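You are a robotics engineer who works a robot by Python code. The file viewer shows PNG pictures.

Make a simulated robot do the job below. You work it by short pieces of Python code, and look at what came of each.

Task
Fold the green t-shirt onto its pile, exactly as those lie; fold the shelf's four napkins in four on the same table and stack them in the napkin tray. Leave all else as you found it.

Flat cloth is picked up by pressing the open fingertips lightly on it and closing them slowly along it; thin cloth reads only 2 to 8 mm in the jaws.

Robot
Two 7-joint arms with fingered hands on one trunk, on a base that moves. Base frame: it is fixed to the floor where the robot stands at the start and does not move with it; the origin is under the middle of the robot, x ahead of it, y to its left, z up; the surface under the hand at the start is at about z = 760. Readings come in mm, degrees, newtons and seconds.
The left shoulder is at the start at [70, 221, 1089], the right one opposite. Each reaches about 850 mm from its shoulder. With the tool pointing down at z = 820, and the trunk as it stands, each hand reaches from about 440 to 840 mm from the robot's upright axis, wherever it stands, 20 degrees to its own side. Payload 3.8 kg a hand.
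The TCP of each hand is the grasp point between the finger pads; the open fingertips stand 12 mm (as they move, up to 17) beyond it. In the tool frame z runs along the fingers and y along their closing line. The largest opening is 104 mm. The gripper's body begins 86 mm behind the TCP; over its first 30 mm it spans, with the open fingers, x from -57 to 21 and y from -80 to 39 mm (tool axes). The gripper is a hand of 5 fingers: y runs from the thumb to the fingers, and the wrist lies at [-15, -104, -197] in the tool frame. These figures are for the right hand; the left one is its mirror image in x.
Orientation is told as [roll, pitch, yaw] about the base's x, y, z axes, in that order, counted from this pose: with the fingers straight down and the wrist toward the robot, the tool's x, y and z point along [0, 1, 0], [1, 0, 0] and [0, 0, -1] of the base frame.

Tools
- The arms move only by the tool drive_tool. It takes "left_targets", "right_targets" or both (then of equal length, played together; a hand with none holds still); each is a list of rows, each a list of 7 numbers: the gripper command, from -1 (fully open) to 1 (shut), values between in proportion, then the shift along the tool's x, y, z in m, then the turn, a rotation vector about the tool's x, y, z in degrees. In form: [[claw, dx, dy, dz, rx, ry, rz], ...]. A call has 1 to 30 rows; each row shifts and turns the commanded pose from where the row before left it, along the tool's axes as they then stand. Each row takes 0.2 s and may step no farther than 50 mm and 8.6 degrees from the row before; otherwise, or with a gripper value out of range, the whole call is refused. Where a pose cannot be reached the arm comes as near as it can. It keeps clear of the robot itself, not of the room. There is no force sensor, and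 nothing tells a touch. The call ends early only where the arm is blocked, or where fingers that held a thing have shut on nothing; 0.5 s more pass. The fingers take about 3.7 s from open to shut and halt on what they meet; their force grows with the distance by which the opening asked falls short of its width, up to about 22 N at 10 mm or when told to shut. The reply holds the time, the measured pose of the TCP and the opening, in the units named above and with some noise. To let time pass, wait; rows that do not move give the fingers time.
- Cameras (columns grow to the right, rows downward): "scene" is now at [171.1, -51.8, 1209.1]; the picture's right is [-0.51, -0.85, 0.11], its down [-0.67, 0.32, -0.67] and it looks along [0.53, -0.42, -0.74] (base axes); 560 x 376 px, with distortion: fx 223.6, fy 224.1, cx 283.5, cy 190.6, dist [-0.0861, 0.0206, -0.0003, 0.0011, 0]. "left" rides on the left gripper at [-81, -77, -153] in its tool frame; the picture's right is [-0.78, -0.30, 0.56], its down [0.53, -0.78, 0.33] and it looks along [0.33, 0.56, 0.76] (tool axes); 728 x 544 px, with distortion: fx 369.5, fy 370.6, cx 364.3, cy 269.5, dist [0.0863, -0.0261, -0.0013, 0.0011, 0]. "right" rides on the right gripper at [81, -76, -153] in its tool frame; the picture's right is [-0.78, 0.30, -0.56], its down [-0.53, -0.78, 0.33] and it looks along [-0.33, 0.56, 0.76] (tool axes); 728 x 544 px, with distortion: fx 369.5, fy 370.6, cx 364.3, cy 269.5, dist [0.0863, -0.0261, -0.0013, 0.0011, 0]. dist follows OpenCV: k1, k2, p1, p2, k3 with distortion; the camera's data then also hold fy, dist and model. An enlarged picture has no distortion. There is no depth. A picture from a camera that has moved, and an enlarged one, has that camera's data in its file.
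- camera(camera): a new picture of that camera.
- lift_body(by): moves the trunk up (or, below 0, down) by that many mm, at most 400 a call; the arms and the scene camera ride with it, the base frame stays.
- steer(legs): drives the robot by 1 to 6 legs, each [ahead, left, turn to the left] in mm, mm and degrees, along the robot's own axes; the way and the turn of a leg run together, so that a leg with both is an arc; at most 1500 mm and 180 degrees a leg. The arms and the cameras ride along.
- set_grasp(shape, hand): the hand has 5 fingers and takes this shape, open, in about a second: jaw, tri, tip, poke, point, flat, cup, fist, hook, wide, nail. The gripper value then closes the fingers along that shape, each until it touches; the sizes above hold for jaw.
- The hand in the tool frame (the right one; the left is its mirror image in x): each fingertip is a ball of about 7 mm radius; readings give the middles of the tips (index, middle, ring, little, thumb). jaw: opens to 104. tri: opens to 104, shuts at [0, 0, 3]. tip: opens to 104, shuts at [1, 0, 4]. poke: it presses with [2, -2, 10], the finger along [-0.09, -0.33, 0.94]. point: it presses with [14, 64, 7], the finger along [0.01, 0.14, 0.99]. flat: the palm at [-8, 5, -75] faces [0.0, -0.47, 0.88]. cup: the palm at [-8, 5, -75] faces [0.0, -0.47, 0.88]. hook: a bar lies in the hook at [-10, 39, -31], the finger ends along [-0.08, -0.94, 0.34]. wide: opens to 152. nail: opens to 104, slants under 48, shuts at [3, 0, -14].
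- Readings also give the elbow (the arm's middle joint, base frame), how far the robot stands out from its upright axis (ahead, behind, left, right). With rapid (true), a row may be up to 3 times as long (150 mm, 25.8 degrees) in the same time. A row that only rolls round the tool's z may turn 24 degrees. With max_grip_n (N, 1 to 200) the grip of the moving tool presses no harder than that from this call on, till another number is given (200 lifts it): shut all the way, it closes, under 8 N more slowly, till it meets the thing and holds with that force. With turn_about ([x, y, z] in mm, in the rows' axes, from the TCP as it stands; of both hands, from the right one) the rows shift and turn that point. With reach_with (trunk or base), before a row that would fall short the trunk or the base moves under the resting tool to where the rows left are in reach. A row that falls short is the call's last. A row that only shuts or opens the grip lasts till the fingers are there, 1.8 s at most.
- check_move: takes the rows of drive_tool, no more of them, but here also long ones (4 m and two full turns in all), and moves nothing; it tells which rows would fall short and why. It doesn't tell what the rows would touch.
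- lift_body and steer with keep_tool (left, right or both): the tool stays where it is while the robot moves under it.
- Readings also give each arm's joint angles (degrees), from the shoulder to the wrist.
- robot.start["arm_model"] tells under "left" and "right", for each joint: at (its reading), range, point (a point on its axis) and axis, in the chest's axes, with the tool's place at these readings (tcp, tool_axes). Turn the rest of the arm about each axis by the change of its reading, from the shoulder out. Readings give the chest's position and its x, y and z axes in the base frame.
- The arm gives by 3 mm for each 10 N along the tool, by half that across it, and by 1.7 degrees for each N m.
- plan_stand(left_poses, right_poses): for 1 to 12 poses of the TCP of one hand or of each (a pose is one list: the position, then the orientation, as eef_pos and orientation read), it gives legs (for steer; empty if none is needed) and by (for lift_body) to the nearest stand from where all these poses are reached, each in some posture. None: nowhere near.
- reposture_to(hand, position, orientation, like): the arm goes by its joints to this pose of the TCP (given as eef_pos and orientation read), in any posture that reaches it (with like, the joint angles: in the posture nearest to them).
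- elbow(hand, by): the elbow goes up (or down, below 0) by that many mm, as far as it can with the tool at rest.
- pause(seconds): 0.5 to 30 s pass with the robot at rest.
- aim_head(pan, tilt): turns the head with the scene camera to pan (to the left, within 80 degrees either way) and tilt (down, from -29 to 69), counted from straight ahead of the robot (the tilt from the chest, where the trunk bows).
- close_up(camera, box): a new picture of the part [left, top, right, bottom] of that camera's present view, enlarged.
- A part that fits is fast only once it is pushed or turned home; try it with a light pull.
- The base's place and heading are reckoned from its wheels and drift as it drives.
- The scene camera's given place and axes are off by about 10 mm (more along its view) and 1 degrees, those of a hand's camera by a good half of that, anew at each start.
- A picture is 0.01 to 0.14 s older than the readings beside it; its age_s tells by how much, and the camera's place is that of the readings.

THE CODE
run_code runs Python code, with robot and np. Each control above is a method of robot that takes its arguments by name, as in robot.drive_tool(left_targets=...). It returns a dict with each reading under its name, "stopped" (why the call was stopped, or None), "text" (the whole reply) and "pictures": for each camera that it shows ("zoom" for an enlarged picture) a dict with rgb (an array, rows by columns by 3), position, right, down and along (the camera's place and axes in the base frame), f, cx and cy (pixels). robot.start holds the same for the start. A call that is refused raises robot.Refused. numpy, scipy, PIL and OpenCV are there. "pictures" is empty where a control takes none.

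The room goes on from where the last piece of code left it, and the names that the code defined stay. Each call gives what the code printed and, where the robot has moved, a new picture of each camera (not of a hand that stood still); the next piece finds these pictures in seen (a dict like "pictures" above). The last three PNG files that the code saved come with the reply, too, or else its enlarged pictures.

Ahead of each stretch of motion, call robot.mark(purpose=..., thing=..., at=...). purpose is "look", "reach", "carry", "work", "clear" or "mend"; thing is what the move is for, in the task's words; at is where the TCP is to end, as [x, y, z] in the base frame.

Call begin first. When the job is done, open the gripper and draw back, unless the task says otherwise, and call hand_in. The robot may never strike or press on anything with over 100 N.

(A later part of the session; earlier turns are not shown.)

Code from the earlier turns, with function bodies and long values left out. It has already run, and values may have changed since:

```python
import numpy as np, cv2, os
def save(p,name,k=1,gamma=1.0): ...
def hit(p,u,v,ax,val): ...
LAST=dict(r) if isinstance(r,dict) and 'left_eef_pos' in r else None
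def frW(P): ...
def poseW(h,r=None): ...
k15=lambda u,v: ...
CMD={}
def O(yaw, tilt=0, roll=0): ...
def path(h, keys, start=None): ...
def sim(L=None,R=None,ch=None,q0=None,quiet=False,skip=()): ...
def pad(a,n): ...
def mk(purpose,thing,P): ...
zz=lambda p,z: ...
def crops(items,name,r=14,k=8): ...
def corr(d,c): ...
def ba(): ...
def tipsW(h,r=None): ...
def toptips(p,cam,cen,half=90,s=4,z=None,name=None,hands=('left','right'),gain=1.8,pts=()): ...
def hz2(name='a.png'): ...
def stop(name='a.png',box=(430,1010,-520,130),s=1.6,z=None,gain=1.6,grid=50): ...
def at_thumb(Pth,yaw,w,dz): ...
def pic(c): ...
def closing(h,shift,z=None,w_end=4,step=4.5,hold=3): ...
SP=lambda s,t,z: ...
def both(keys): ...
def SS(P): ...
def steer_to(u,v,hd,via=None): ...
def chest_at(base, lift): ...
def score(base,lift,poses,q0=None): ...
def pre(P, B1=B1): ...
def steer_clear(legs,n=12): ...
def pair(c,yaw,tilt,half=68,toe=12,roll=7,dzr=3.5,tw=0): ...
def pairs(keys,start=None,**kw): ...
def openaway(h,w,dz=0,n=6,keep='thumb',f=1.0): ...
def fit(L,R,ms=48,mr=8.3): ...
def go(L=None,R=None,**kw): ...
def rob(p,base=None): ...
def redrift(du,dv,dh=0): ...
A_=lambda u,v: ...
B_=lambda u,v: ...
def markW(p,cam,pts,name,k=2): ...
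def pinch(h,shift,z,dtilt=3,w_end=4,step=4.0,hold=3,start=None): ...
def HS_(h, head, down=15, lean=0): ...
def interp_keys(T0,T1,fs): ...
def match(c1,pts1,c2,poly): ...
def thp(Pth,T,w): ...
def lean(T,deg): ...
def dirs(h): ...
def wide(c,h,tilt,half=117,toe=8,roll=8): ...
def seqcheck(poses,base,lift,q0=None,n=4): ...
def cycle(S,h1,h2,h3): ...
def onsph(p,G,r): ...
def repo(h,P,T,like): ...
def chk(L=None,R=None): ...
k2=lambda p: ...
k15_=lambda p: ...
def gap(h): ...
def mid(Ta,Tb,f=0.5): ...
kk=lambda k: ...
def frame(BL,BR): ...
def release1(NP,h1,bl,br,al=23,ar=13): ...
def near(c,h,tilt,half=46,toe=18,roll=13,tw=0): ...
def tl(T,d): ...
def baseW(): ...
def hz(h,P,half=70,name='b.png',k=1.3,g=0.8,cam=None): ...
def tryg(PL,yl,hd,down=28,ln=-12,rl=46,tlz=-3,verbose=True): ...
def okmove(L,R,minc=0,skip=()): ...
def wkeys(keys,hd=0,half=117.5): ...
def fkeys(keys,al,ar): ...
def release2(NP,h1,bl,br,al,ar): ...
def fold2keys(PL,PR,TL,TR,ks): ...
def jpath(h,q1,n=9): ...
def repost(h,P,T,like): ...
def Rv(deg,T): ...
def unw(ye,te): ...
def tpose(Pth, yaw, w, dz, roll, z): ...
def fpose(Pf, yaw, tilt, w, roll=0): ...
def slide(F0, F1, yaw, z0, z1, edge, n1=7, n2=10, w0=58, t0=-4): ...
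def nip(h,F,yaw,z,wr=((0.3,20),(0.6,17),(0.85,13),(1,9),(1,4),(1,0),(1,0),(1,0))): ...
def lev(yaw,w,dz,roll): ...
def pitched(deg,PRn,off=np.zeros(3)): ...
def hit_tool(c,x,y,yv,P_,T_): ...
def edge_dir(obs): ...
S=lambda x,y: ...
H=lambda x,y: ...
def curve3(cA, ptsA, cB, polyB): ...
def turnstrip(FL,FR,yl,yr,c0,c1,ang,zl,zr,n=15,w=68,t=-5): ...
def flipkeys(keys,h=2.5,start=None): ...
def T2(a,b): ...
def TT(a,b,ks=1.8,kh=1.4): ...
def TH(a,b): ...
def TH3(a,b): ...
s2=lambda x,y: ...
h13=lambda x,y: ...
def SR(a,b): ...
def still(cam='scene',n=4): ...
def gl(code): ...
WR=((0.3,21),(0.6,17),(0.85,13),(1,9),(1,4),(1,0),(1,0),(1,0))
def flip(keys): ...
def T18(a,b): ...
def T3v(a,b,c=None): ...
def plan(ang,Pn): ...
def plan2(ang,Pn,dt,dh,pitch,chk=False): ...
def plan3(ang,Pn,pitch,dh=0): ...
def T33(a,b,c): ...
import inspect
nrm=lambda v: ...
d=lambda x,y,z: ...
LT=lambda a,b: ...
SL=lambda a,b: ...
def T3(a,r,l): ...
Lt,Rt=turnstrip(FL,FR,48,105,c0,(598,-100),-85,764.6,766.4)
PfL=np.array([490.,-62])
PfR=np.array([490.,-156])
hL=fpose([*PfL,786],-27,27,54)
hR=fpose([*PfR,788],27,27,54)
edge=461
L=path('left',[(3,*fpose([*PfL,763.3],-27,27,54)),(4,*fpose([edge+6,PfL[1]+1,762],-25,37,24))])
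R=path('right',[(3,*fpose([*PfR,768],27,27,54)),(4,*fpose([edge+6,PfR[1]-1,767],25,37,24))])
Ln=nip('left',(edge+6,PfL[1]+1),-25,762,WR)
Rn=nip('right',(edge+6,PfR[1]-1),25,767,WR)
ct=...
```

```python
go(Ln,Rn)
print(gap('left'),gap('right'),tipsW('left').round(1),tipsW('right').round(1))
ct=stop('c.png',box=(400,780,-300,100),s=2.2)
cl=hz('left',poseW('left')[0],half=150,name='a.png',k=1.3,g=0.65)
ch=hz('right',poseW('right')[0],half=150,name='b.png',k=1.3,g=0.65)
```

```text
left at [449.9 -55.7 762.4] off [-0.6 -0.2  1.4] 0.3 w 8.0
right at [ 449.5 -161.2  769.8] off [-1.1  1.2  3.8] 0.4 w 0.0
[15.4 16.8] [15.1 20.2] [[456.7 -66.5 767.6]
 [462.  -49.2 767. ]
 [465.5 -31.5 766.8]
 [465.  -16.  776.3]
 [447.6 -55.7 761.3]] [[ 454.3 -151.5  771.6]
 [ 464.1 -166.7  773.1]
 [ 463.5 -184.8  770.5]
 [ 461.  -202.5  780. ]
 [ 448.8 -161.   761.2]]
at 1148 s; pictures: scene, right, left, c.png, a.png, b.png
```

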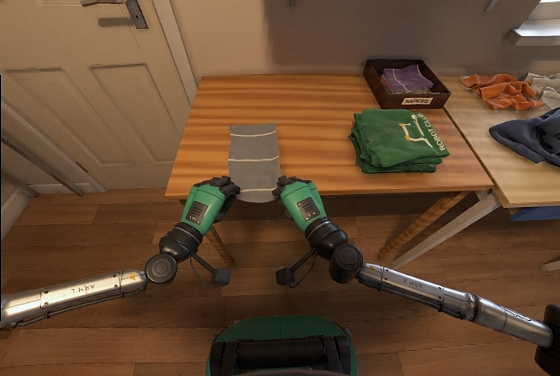

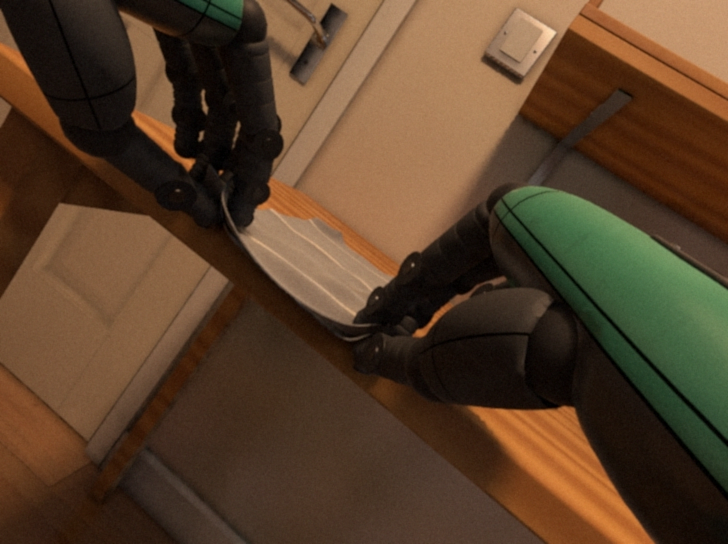

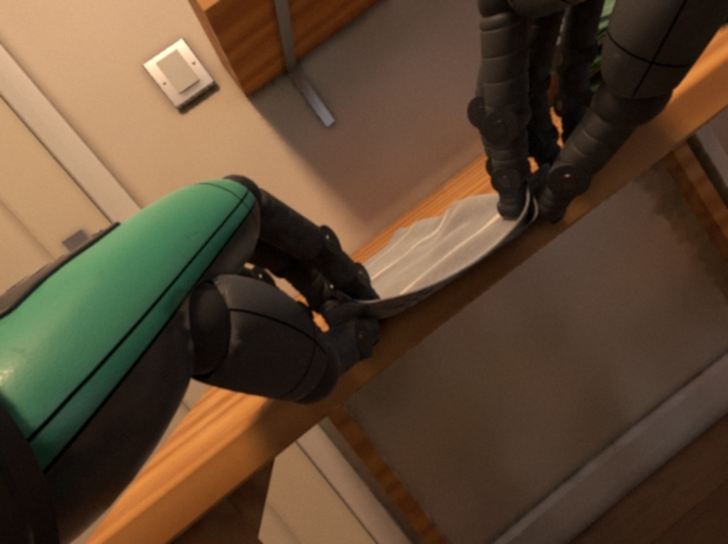

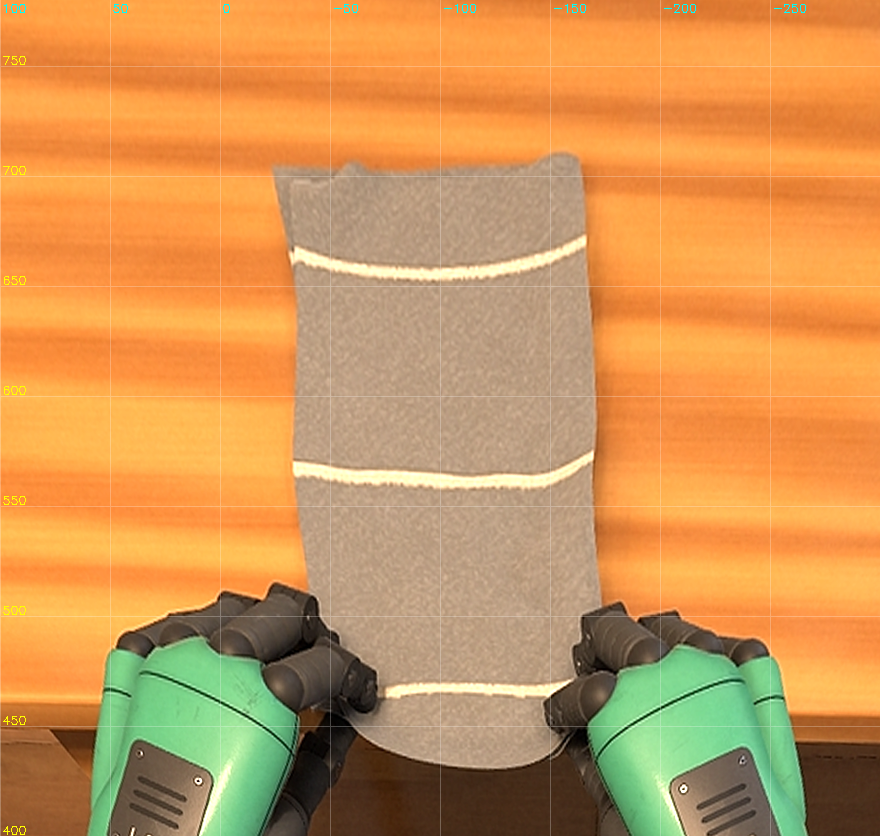

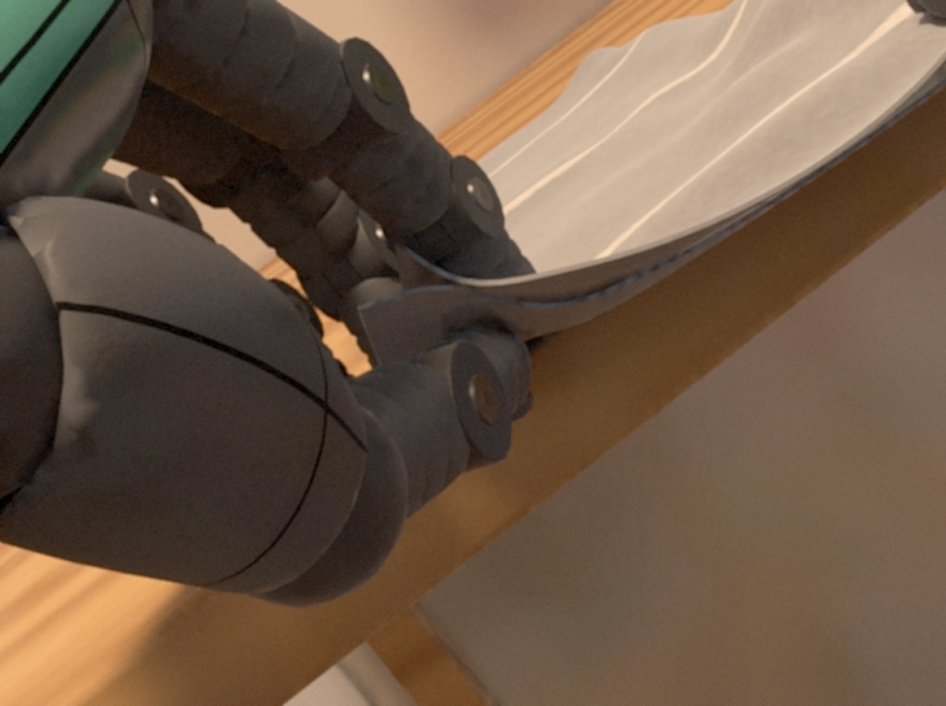

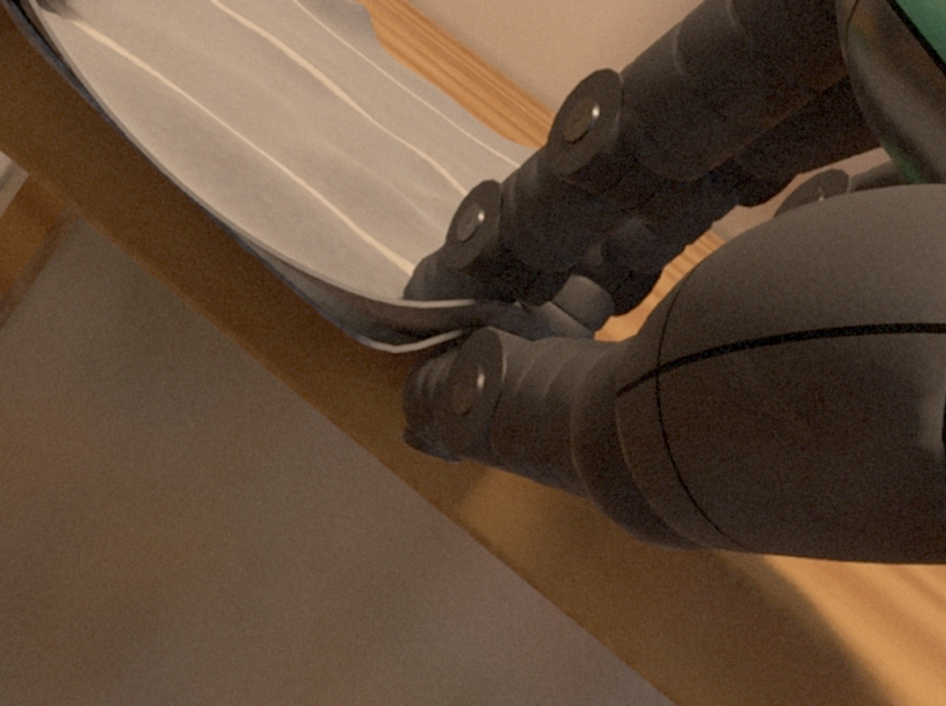

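```python
a,b=near([454,-108,808],1,40,half=51,toe=24,roll=3)
L=path('left',[(1,CMD['left'][0]+[-1,0,9],None,0),(3,a[0],a[1],0)]);R=path('right',[(1,CMD['right'][0]+[-1,0,8],None,0),(3,b[0],b[1],0)])
robot.mark(purpose='work',thing='gray napkin',at=frW([667,-148,791]).round().tolist())
go(L,R)
print(gap('left'),gap('right'))
ct=stop('c.png',box=(400,780,-300,100),s=2.2)
cl=hz('left',poseW('left')[0],half=150,name='a.png',k=1.3,g=0.65)
ch=hz('right',poseW('right')[0],half=150,name='b.png',k=1.3,g=0.65)
```

```text
left at [452.7 -57.1 809.1] off [-0.5 -0.1  1.1] 0.2 w 6.0
right at [ 454.6 -158.9  810.2] off [-0.3  0.1 -0.3] 0.3 w 0.0
[14.9 16.2] [12.2 15. ]
at 1150 s; pictures: scene, right, left, c.png, a.png, b.png
```

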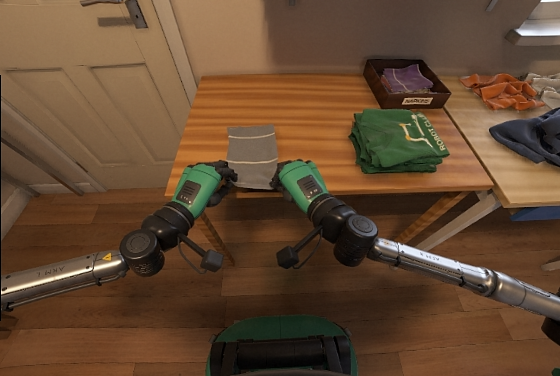

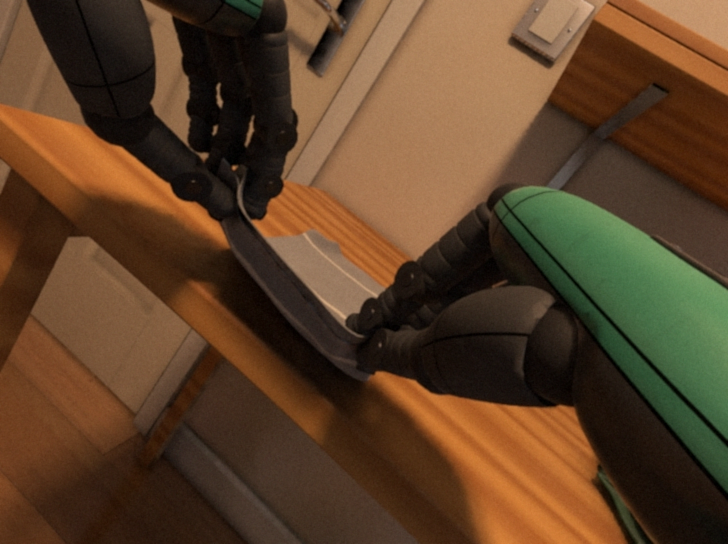

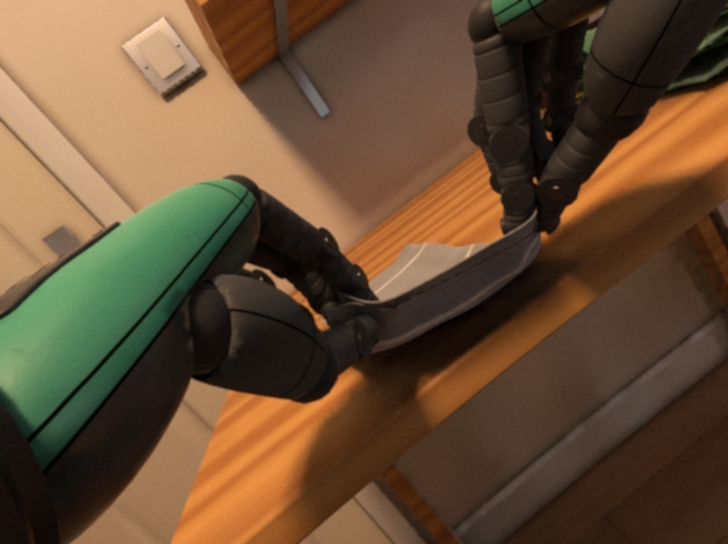

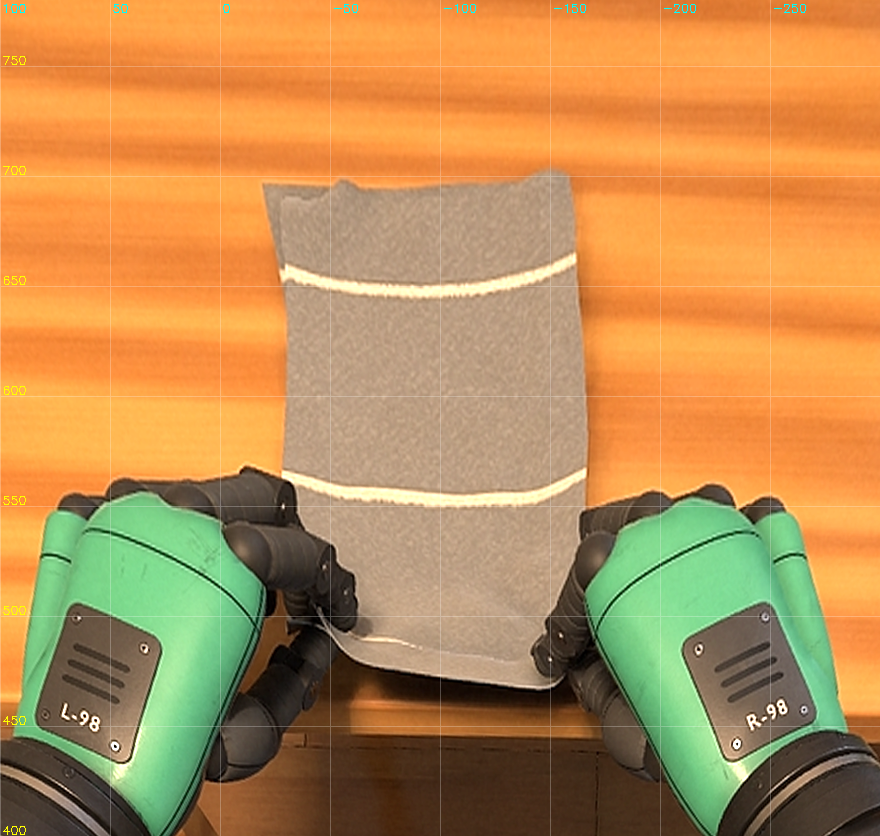

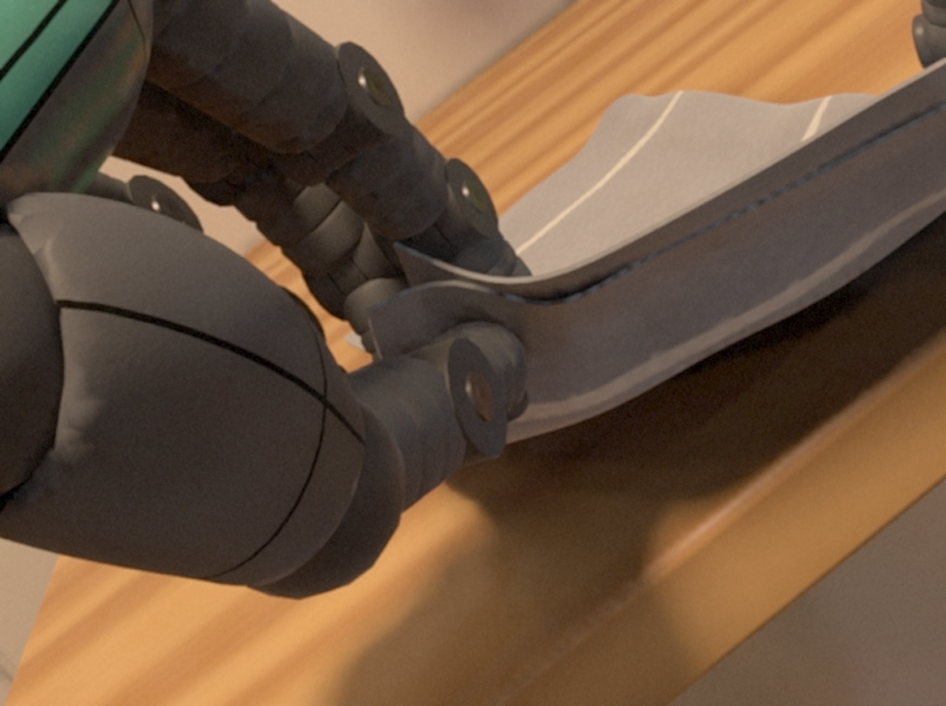

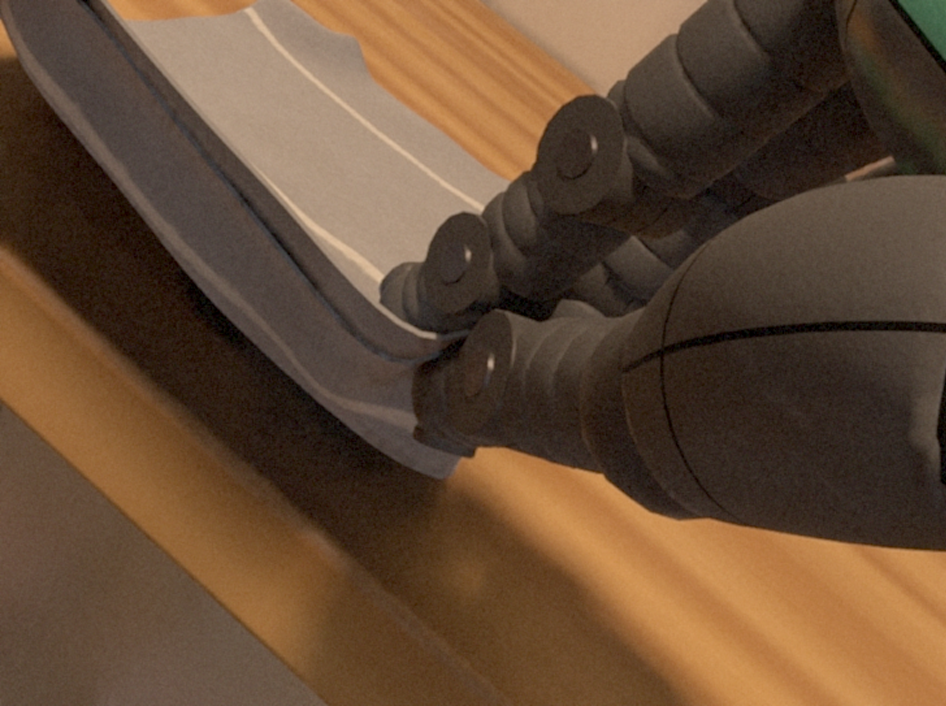

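```python
L,R=flip([(2,[487,-106,843],34,51,24,6,1),(2,[528,-102,868],26,51,23,9,2),(2,[574,-98,867],17,51.5,22,11,2),(2,[618,-94,839],9,52,22,13,2),(2,[646,-92,807],2,52,21,13,2),(2,[657,-91,790],-2,52,21,13,2)])
if okmove(L,R,minc=-5):
    go(L,R)
    print(gap('left'),gap('right'),LAST['left_joint angles'],LAST['right_joint angles'])
    still()
    ct=stop('c.png',box=(430,780,-280,80),s=2.4)
    cl=hz('left',[660,-85,775],half=200,name='a.png',k=1.3,g=0.65)
    ch=hz('right',[660,-95,775],half=200,name='b.png',k=1.3,g=0.65)
```

```text
ik {'left': (np.float64(0.2), 2), 'right': (np.float64(0.0), 11)} near {'arms': (26, 11, 'hand10', 'hand10')} {'left': [89, 35, -94, 69, 87, -40, 18], 'right': [76, 15, -69, 60, 62, -53, 23]}
12 ['every row is in reach']
left at [654.6 -40.2 790.7] off [-0.6 -1.2  0.7] 0.2 w 5.8
right at [ 658.9 -142.7  792.3] off [ 0.1  0.3 -0.2] 0.3 w 0.0
[14.9 16.2] [12.4 12.8] [89.4, 35.2, -93.7, 69.7, 87.3, -40.4, 18.0] [75.5, 15.1, -67.4, 60.0, 60.9, -53.3, 23.2]
0 0 0 0
at 1153 s; pictures: scene, right, left, c.png, a.png, b.png
```

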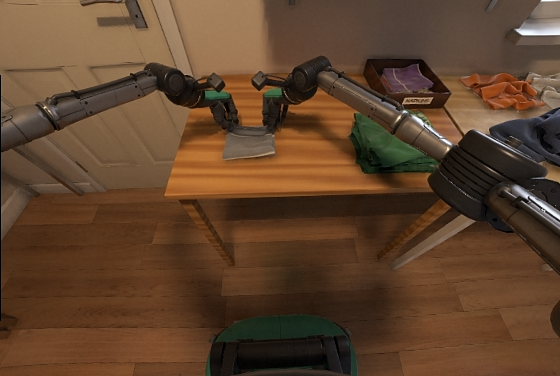

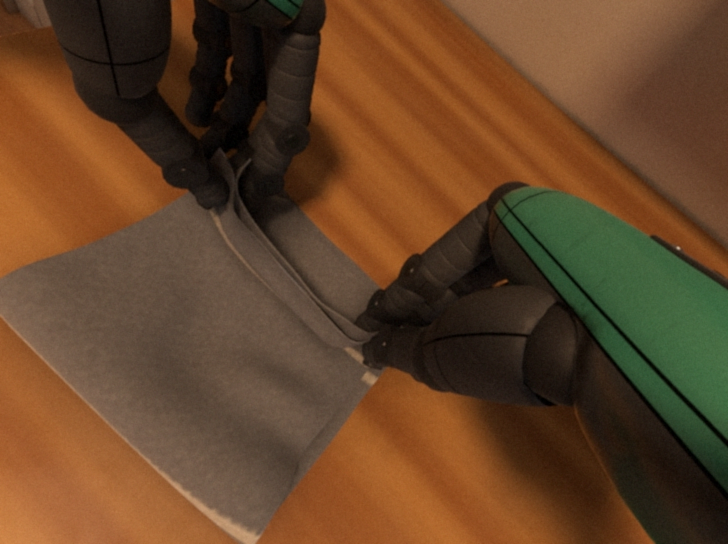

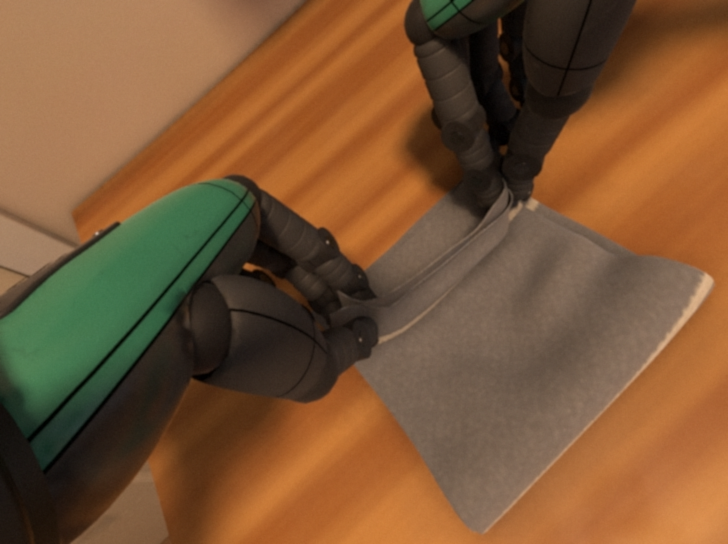

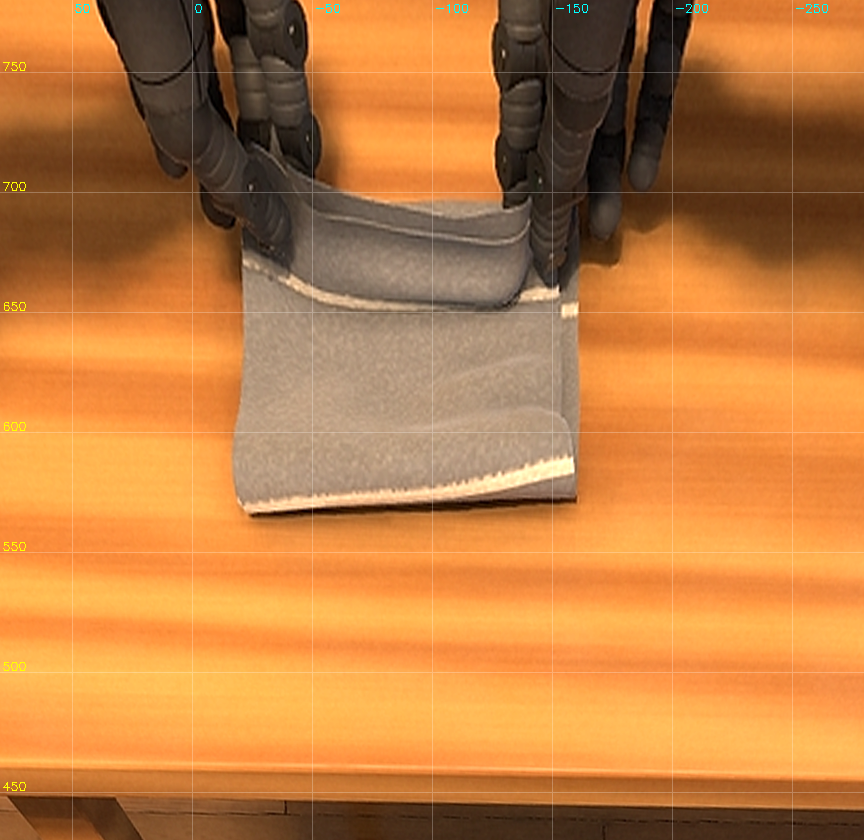

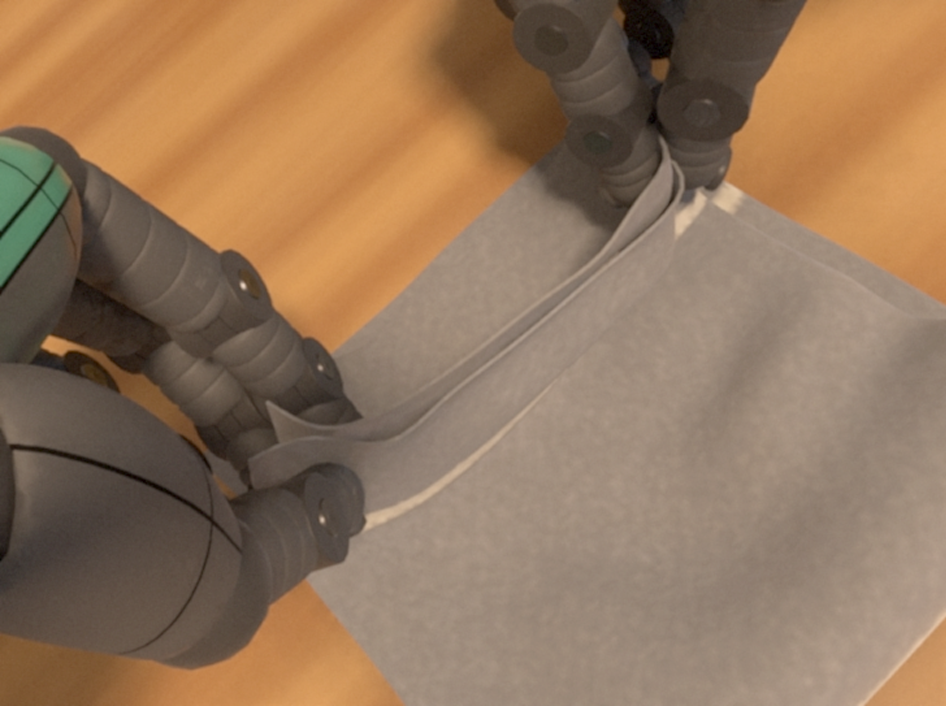

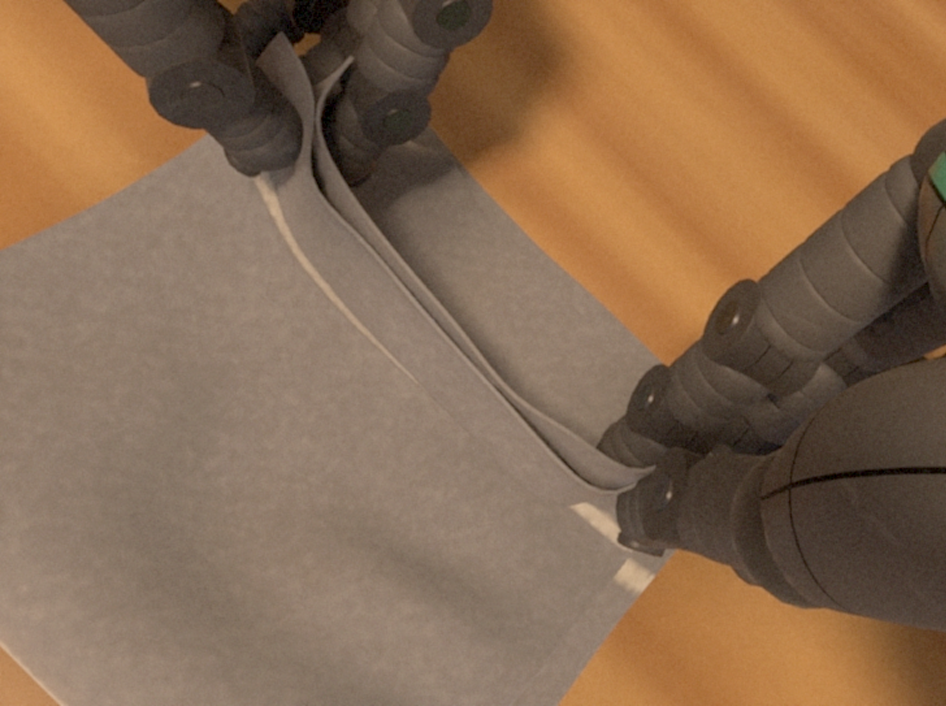

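```python
print('top stripe L',TH3((368,522),(262,178)))
print('top stripe mid',TH3((540,395),(400,362)))
print('top stripe R',TH3((679,226),(578,508)))
print('bottom stripe R',TH3((737,203),(640,587)),TH3((718,200),(622,570)))
print('top corner L outer',TH3((250,459),(283,35)),'inner',TH3((266,402),(354,58)))
print(tipsW('left').round(1),tipsW('right').round(1))
print('far edge',hit(cl,*h13(450,250),2,765),hit(ch,*h13(560,262),2,765))
```

```text
top stripe L (array([649.2, -41. , 783.5]), [2.7, 2.7])
top stripe mid (array([646.7, -86.8, 772.4]), [2.1, 2.1])
top stripe R (array([ 650.8, -135.2,  775.1]), [1.7, 1.7])
bottom stripe R (array([ 655.9, -159.4,  751.6]), [2.8, 2.8]) (array([ 654.1, -152.5,  760.7]), [1.1, 1.1])
top corner L outer (array([660.6, -34.3, 813.7]), [1.8, 1.8]) inner (array([669.6, -43.5, 810.6]), [1.9, 1.9])
[[662.8 -49.9 787.4]
 [666.3 -33.2 786.6]
 [668.7 -16.2 783.8]
 [677.4  -1.8 792.9]
 [652.1 -39.9 790.4]] [[ 660.6 -134.3  788.4]
 [ 667.8 -150.3  783.6]
 [ 667.  -168.3  787.4]
 [ 677.1 -182.8  794.3]
 [ 657.1 -146.2  789.3]]
far edge [ 692. -102.  765.] [700. -91. 765.]
at 1153 s; pictures: none, as the robot has not moved
```

```python
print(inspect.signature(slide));w0=inspect.signature(slide).parameters['w0'].default
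hR=fpose([600,-84,815],1,-4,w0)
L=path('left',[(2,[658,-42,781.5],O(-21,-2,-12),0),(3,[660,-42,781.5],O(-21,-2,-12),20),(4,[706,-41,782],O(-19,-2,-11),22),(2,[712,-30,815],O(-17,2,-9),24),(4,[610,50,890],O(-12,8,-6),26),(4,[490,100,950],O(-8,14,-3),26)])
R=path('right',[(2,[662,-148,786],O(24,-2,12),0),(3,[664,-148,786],O(24,-2,12),20),(4,[710,-147,786],O(21,-2,11),22),(2,[714,-148,820],O(18,0,9),26),(4,[630,-125,842],O(8,-2,4),(26+w0)/2),(4,*hR)])
if okmove(L,R,minc=-5):
    robot.mark(purpose='clear',thing='gray napkin',at=frW(R[-1][0]).round().tolist())
    go(L,R)
    still()
    ct=stop('c.png',box=(430,780,-280,80),s=2.4)
    ch=hz('right',[630,-95,770],half=250,name='b.png',k=1.3,g=0.65)
    cl=hz('left',[630,-95,770],half=130,name='a.png',k=1.3,g=0.65)
```

```text
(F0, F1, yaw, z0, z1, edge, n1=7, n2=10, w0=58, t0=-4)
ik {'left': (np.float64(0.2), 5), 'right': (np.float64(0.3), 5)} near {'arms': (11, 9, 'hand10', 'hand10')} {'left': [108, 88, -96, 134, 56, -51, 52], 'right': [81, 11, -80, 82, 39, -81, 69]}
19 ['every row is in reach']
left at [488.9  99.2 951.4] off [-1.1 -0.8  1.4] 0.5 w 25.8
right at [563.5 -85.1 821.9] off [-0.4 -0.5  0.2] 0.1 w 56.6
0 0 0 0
at 1158 s; pictures: scene, right, left, c.png, b.png, a.png
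```

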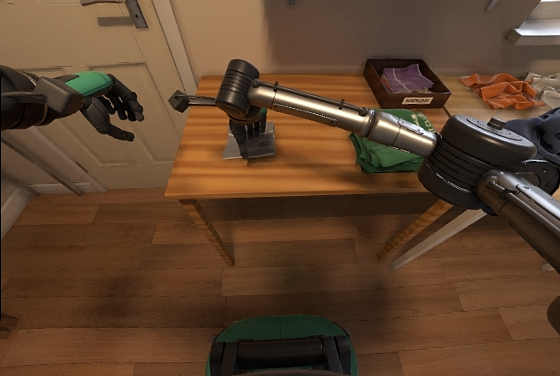

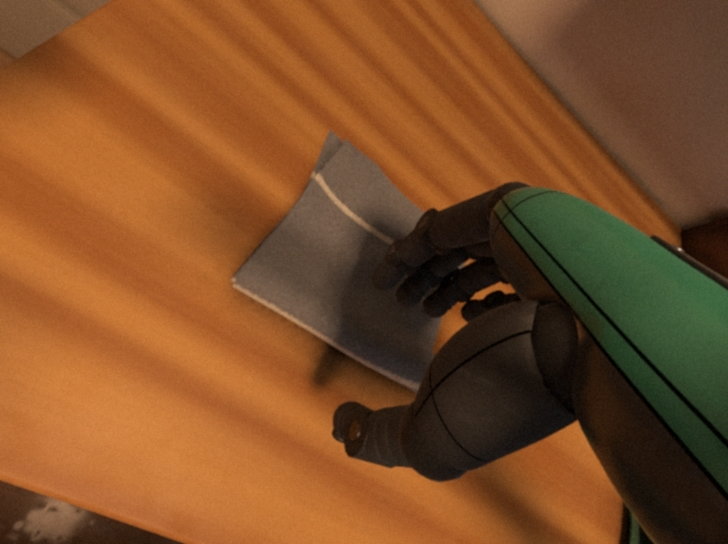

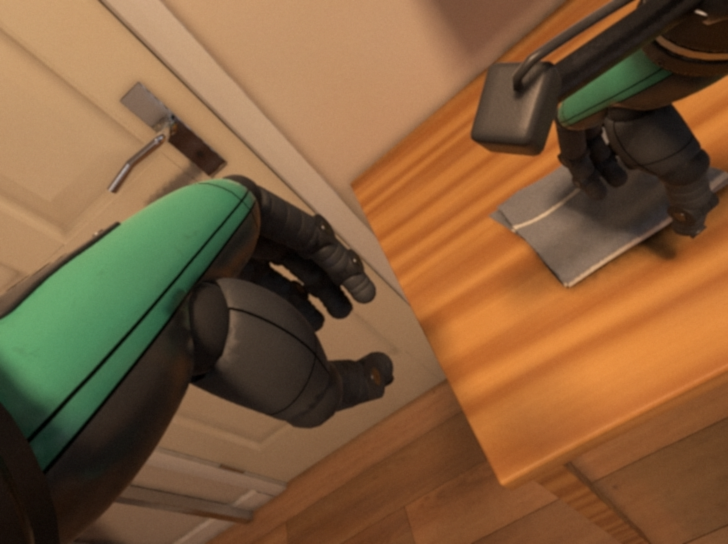

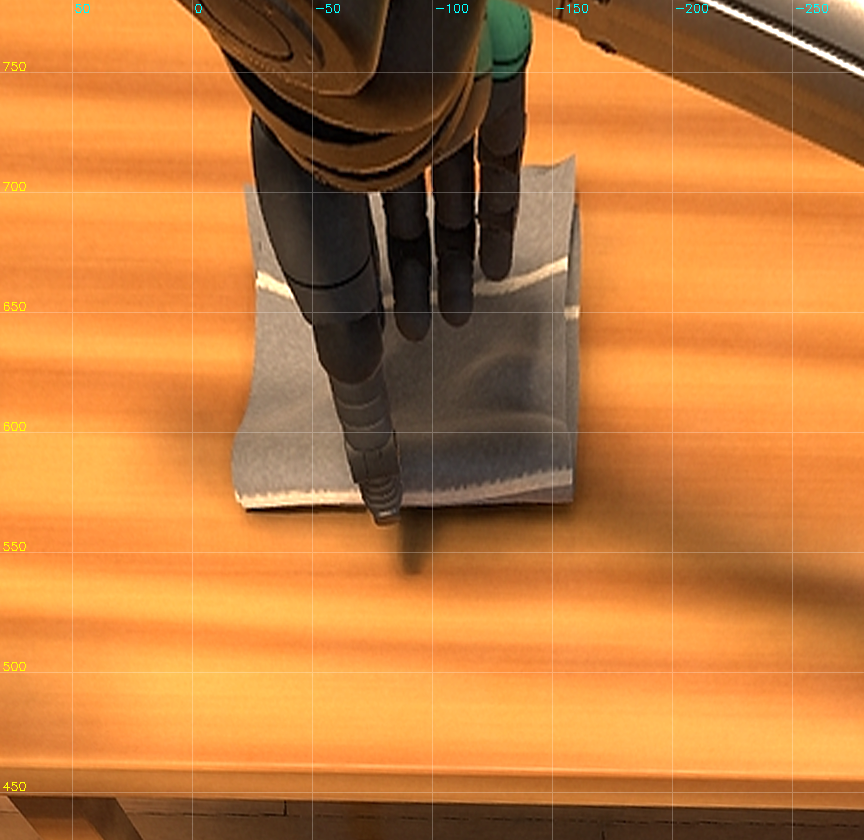

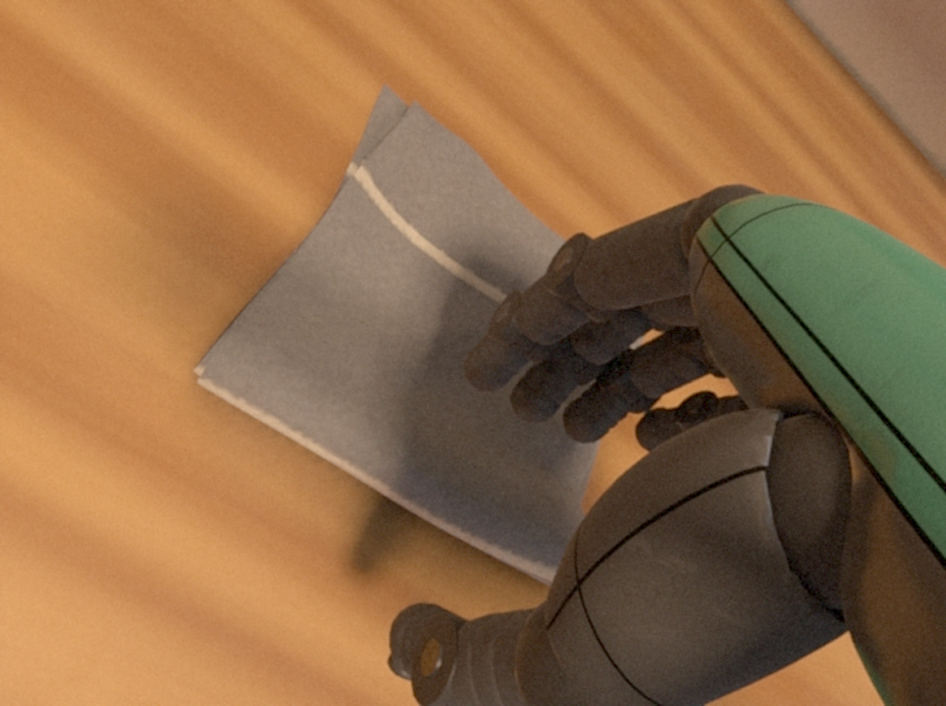

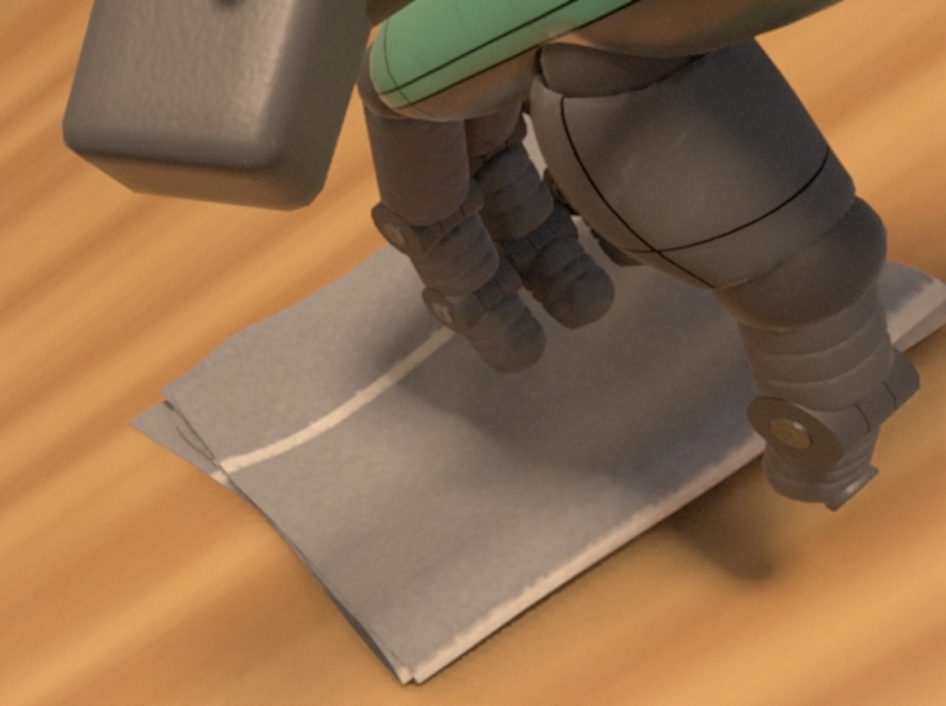

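```python
edge=460.5;v_=-81
R=path('right',[(2,*fpose([603,v_,786],1,-4,58)),(2,*fpose([603,v_,772],1,-4,58))])
ks=[(590,772,-4,58),(572,772,-4,58),(553,772,-4,58),(535,772,-4,58),(521,772,-4,58),(515,771.8,3,56),(510,771.5,11,54),(504.5,771.2,19,51.5),(499,771,27,49),(493,770.7,35,46.5),(487,770.5,42.5,44),(481.5,770.2,49,41),(476,770,54.5,38),(471,770,59,35),(edge+6,770,63,32)]
R+=[fpose([p,v_,z],1,t,w) for p,z,t,w in ks]
print([(p[0]+p[1]@np.array([0,-(p[2]+15)/2,3])).round()[[0,2]].tolist() for p in R[6:]])
if okmove(None,R,minc=-30):
    robot.mark(purpose='reach',thing='gray napkin',at=frW(R[-1][0]).round().tolist())
    go(None,R)
    print(tipsW('right').round(1),LAST['right_joint angles'])
    ct=stop('c.png',box=(400,700,-280,80),s=2.4)
    ch=hz('right',poseW('right')[0],half=200,name='b.png',k=1.3,g=0.6)
    cl=hz('left',[455,-85,755],half=100,name='a.png',k=1.3,g=0.6)
```

```text
[[480.0, 778.0], [462.0, 778.0], [448.0, 778.0], [444.0, 769.0], [442.0, 760.0], [441.0, 751.0], [441.0, 743.0], [442.0, 736.0], [443.0, 732.0], [444.0, 729.0], [444.0, 728.0], [444.0, 728.0], [444.0, 729.0]]
ik {'left': (0, 0), 'right': (np.float64(0.2), 8)} near {('right', 'table'): (32, 12, 'hand4')} {'left': [108, 88, -96, 134, 56, -51, 52], 'right': [64, 6, -121, 89, -45, -106, 117]}
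19 ['every row is in reach']
right at [450.8 -81.6 752.4] off [-1.3 -0.3  1.4] 0.1 w 32.4
[[ 465.7  -75.1  774. ]
 [ 466.9  -92.2  773.8]
 [ 462.5 -110.2  772.9]
 [ 451.8 -123.9  779.5]
 [ 445.   -82.3  735.2]] [55.5, 10.0, -111.5, 89.6, -55.3, -100.5, 110.9]
at 1162 s; pictures: scene, right, c.png, b.png, a.png
```

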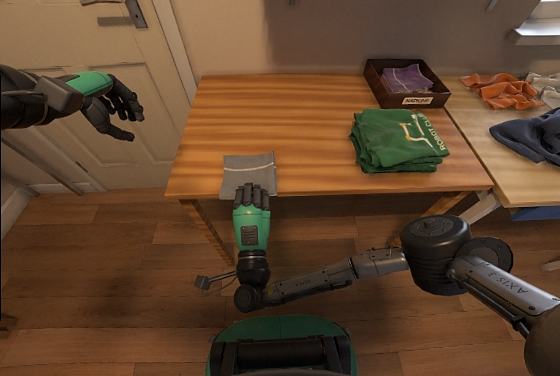

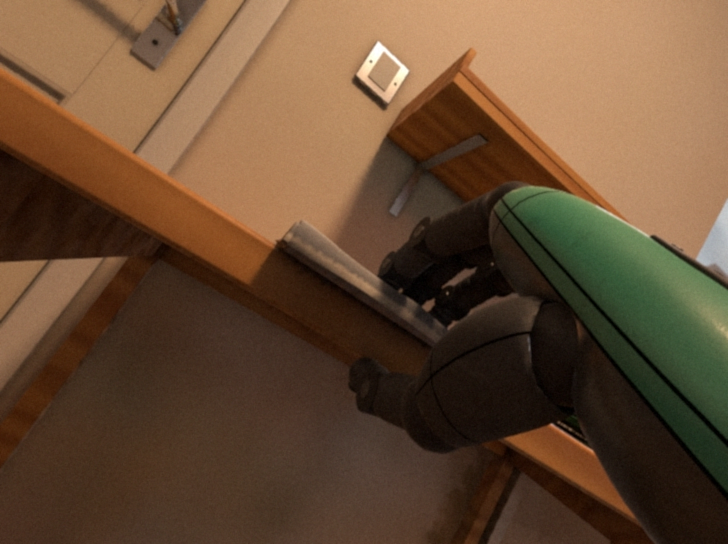

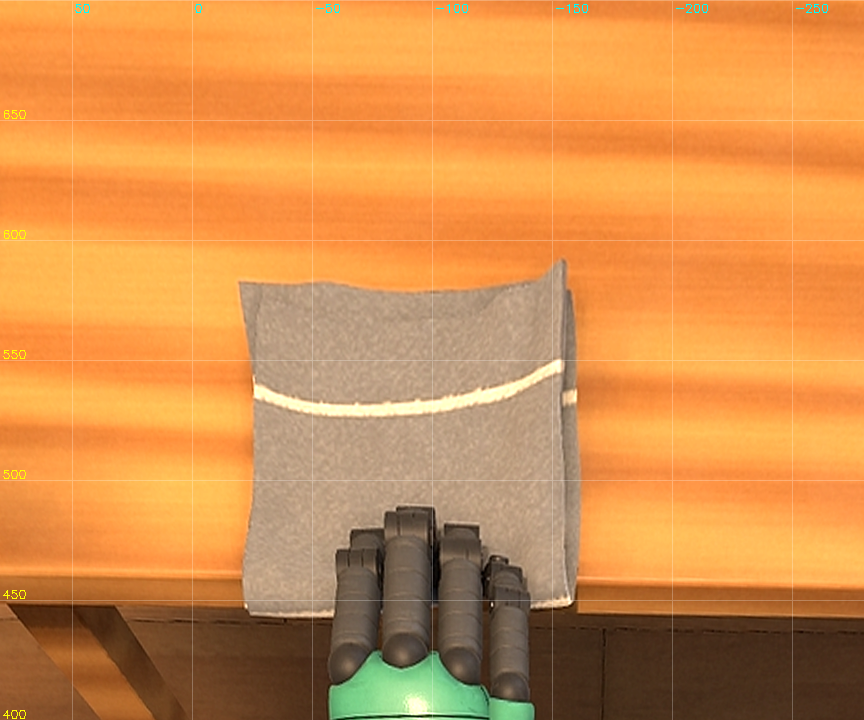

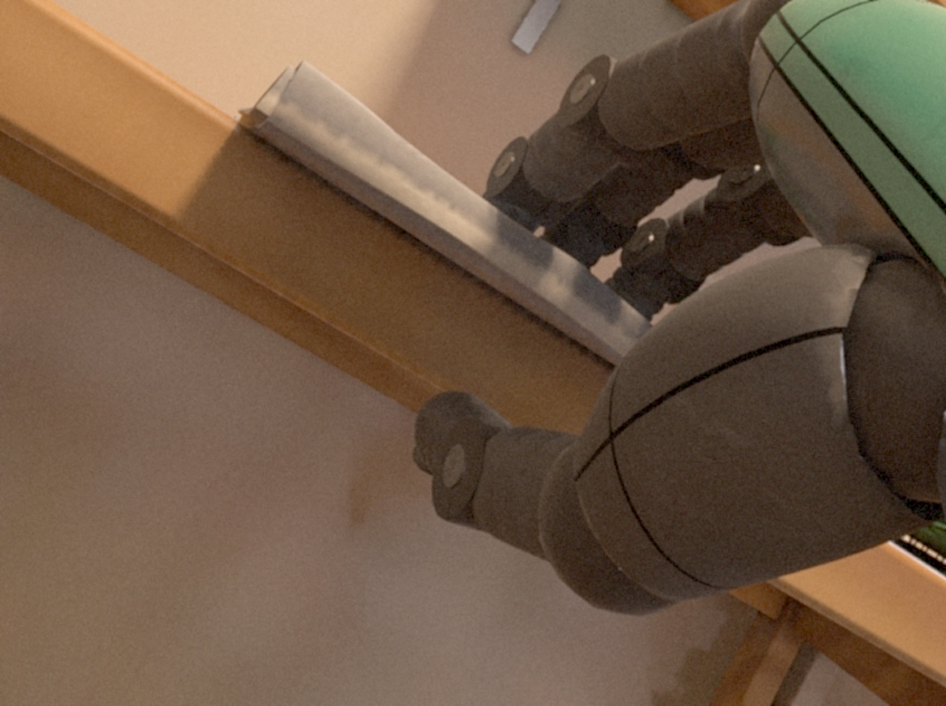

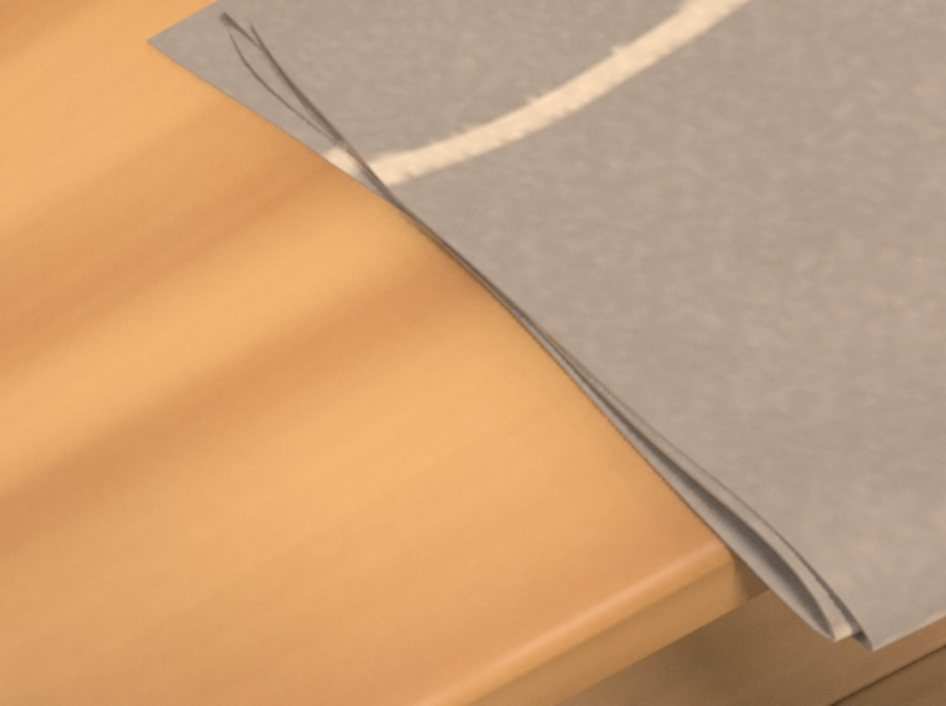

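```python
ks=[(465.5,770,65,26),(463.5,770.3,66,20.5),(461.5,770.5,66,15),(459.5,770.5,65,9.5),(458,771,63,4),(457.5,771,61,0),(457.5,771,61,0),(457.5,771,61,0)]
R=[fpose([p,v_,z],1,t,w) for p,z,t,w in ks]
if okmove(None,R,minc=-30):
    go(None,R)
    print(gap('right'),tipsW('right').round(1),LAST['right_joint angles'])
    ct=stop('c.png',box=(400,700,-280,80),s=2.4)
    ch=hz('right',poseW('right')[0],half=200,name='b.png',k=1.3,g=0.6)
    cl=hz('left',[455,-85,755],half=100,name='a.png',k=1.3,g=0.6)
```

```text
ik {'left': (0, 0), 'right': (np.float64(0.2), 0)} near {} {'left': [108, 88, -96, 134, 56, -51, 51], 'right': [57, 11, -110, 94, -53, -100, 108]}
8 ['every row is in reach']
right at [448.4 -80.9 770. ] off [-1.8  0.3  3.5] 0.4 w 0.0
[17.  19.4] [[ 456.5  -74.1  774.3]
 [ 456.8  -91.7  774.6]
 [ 451.8 -108.1  772.4]
 [ 438.9 -124.3  777.9]
 [ 447.8  -80.8  761.3]] [51.0, 13.2, -104.1, 94.7, -59.6, -96.0, 104.6]
at 1165 s; pictures: scene, right, c.png, b.png, a.png
```

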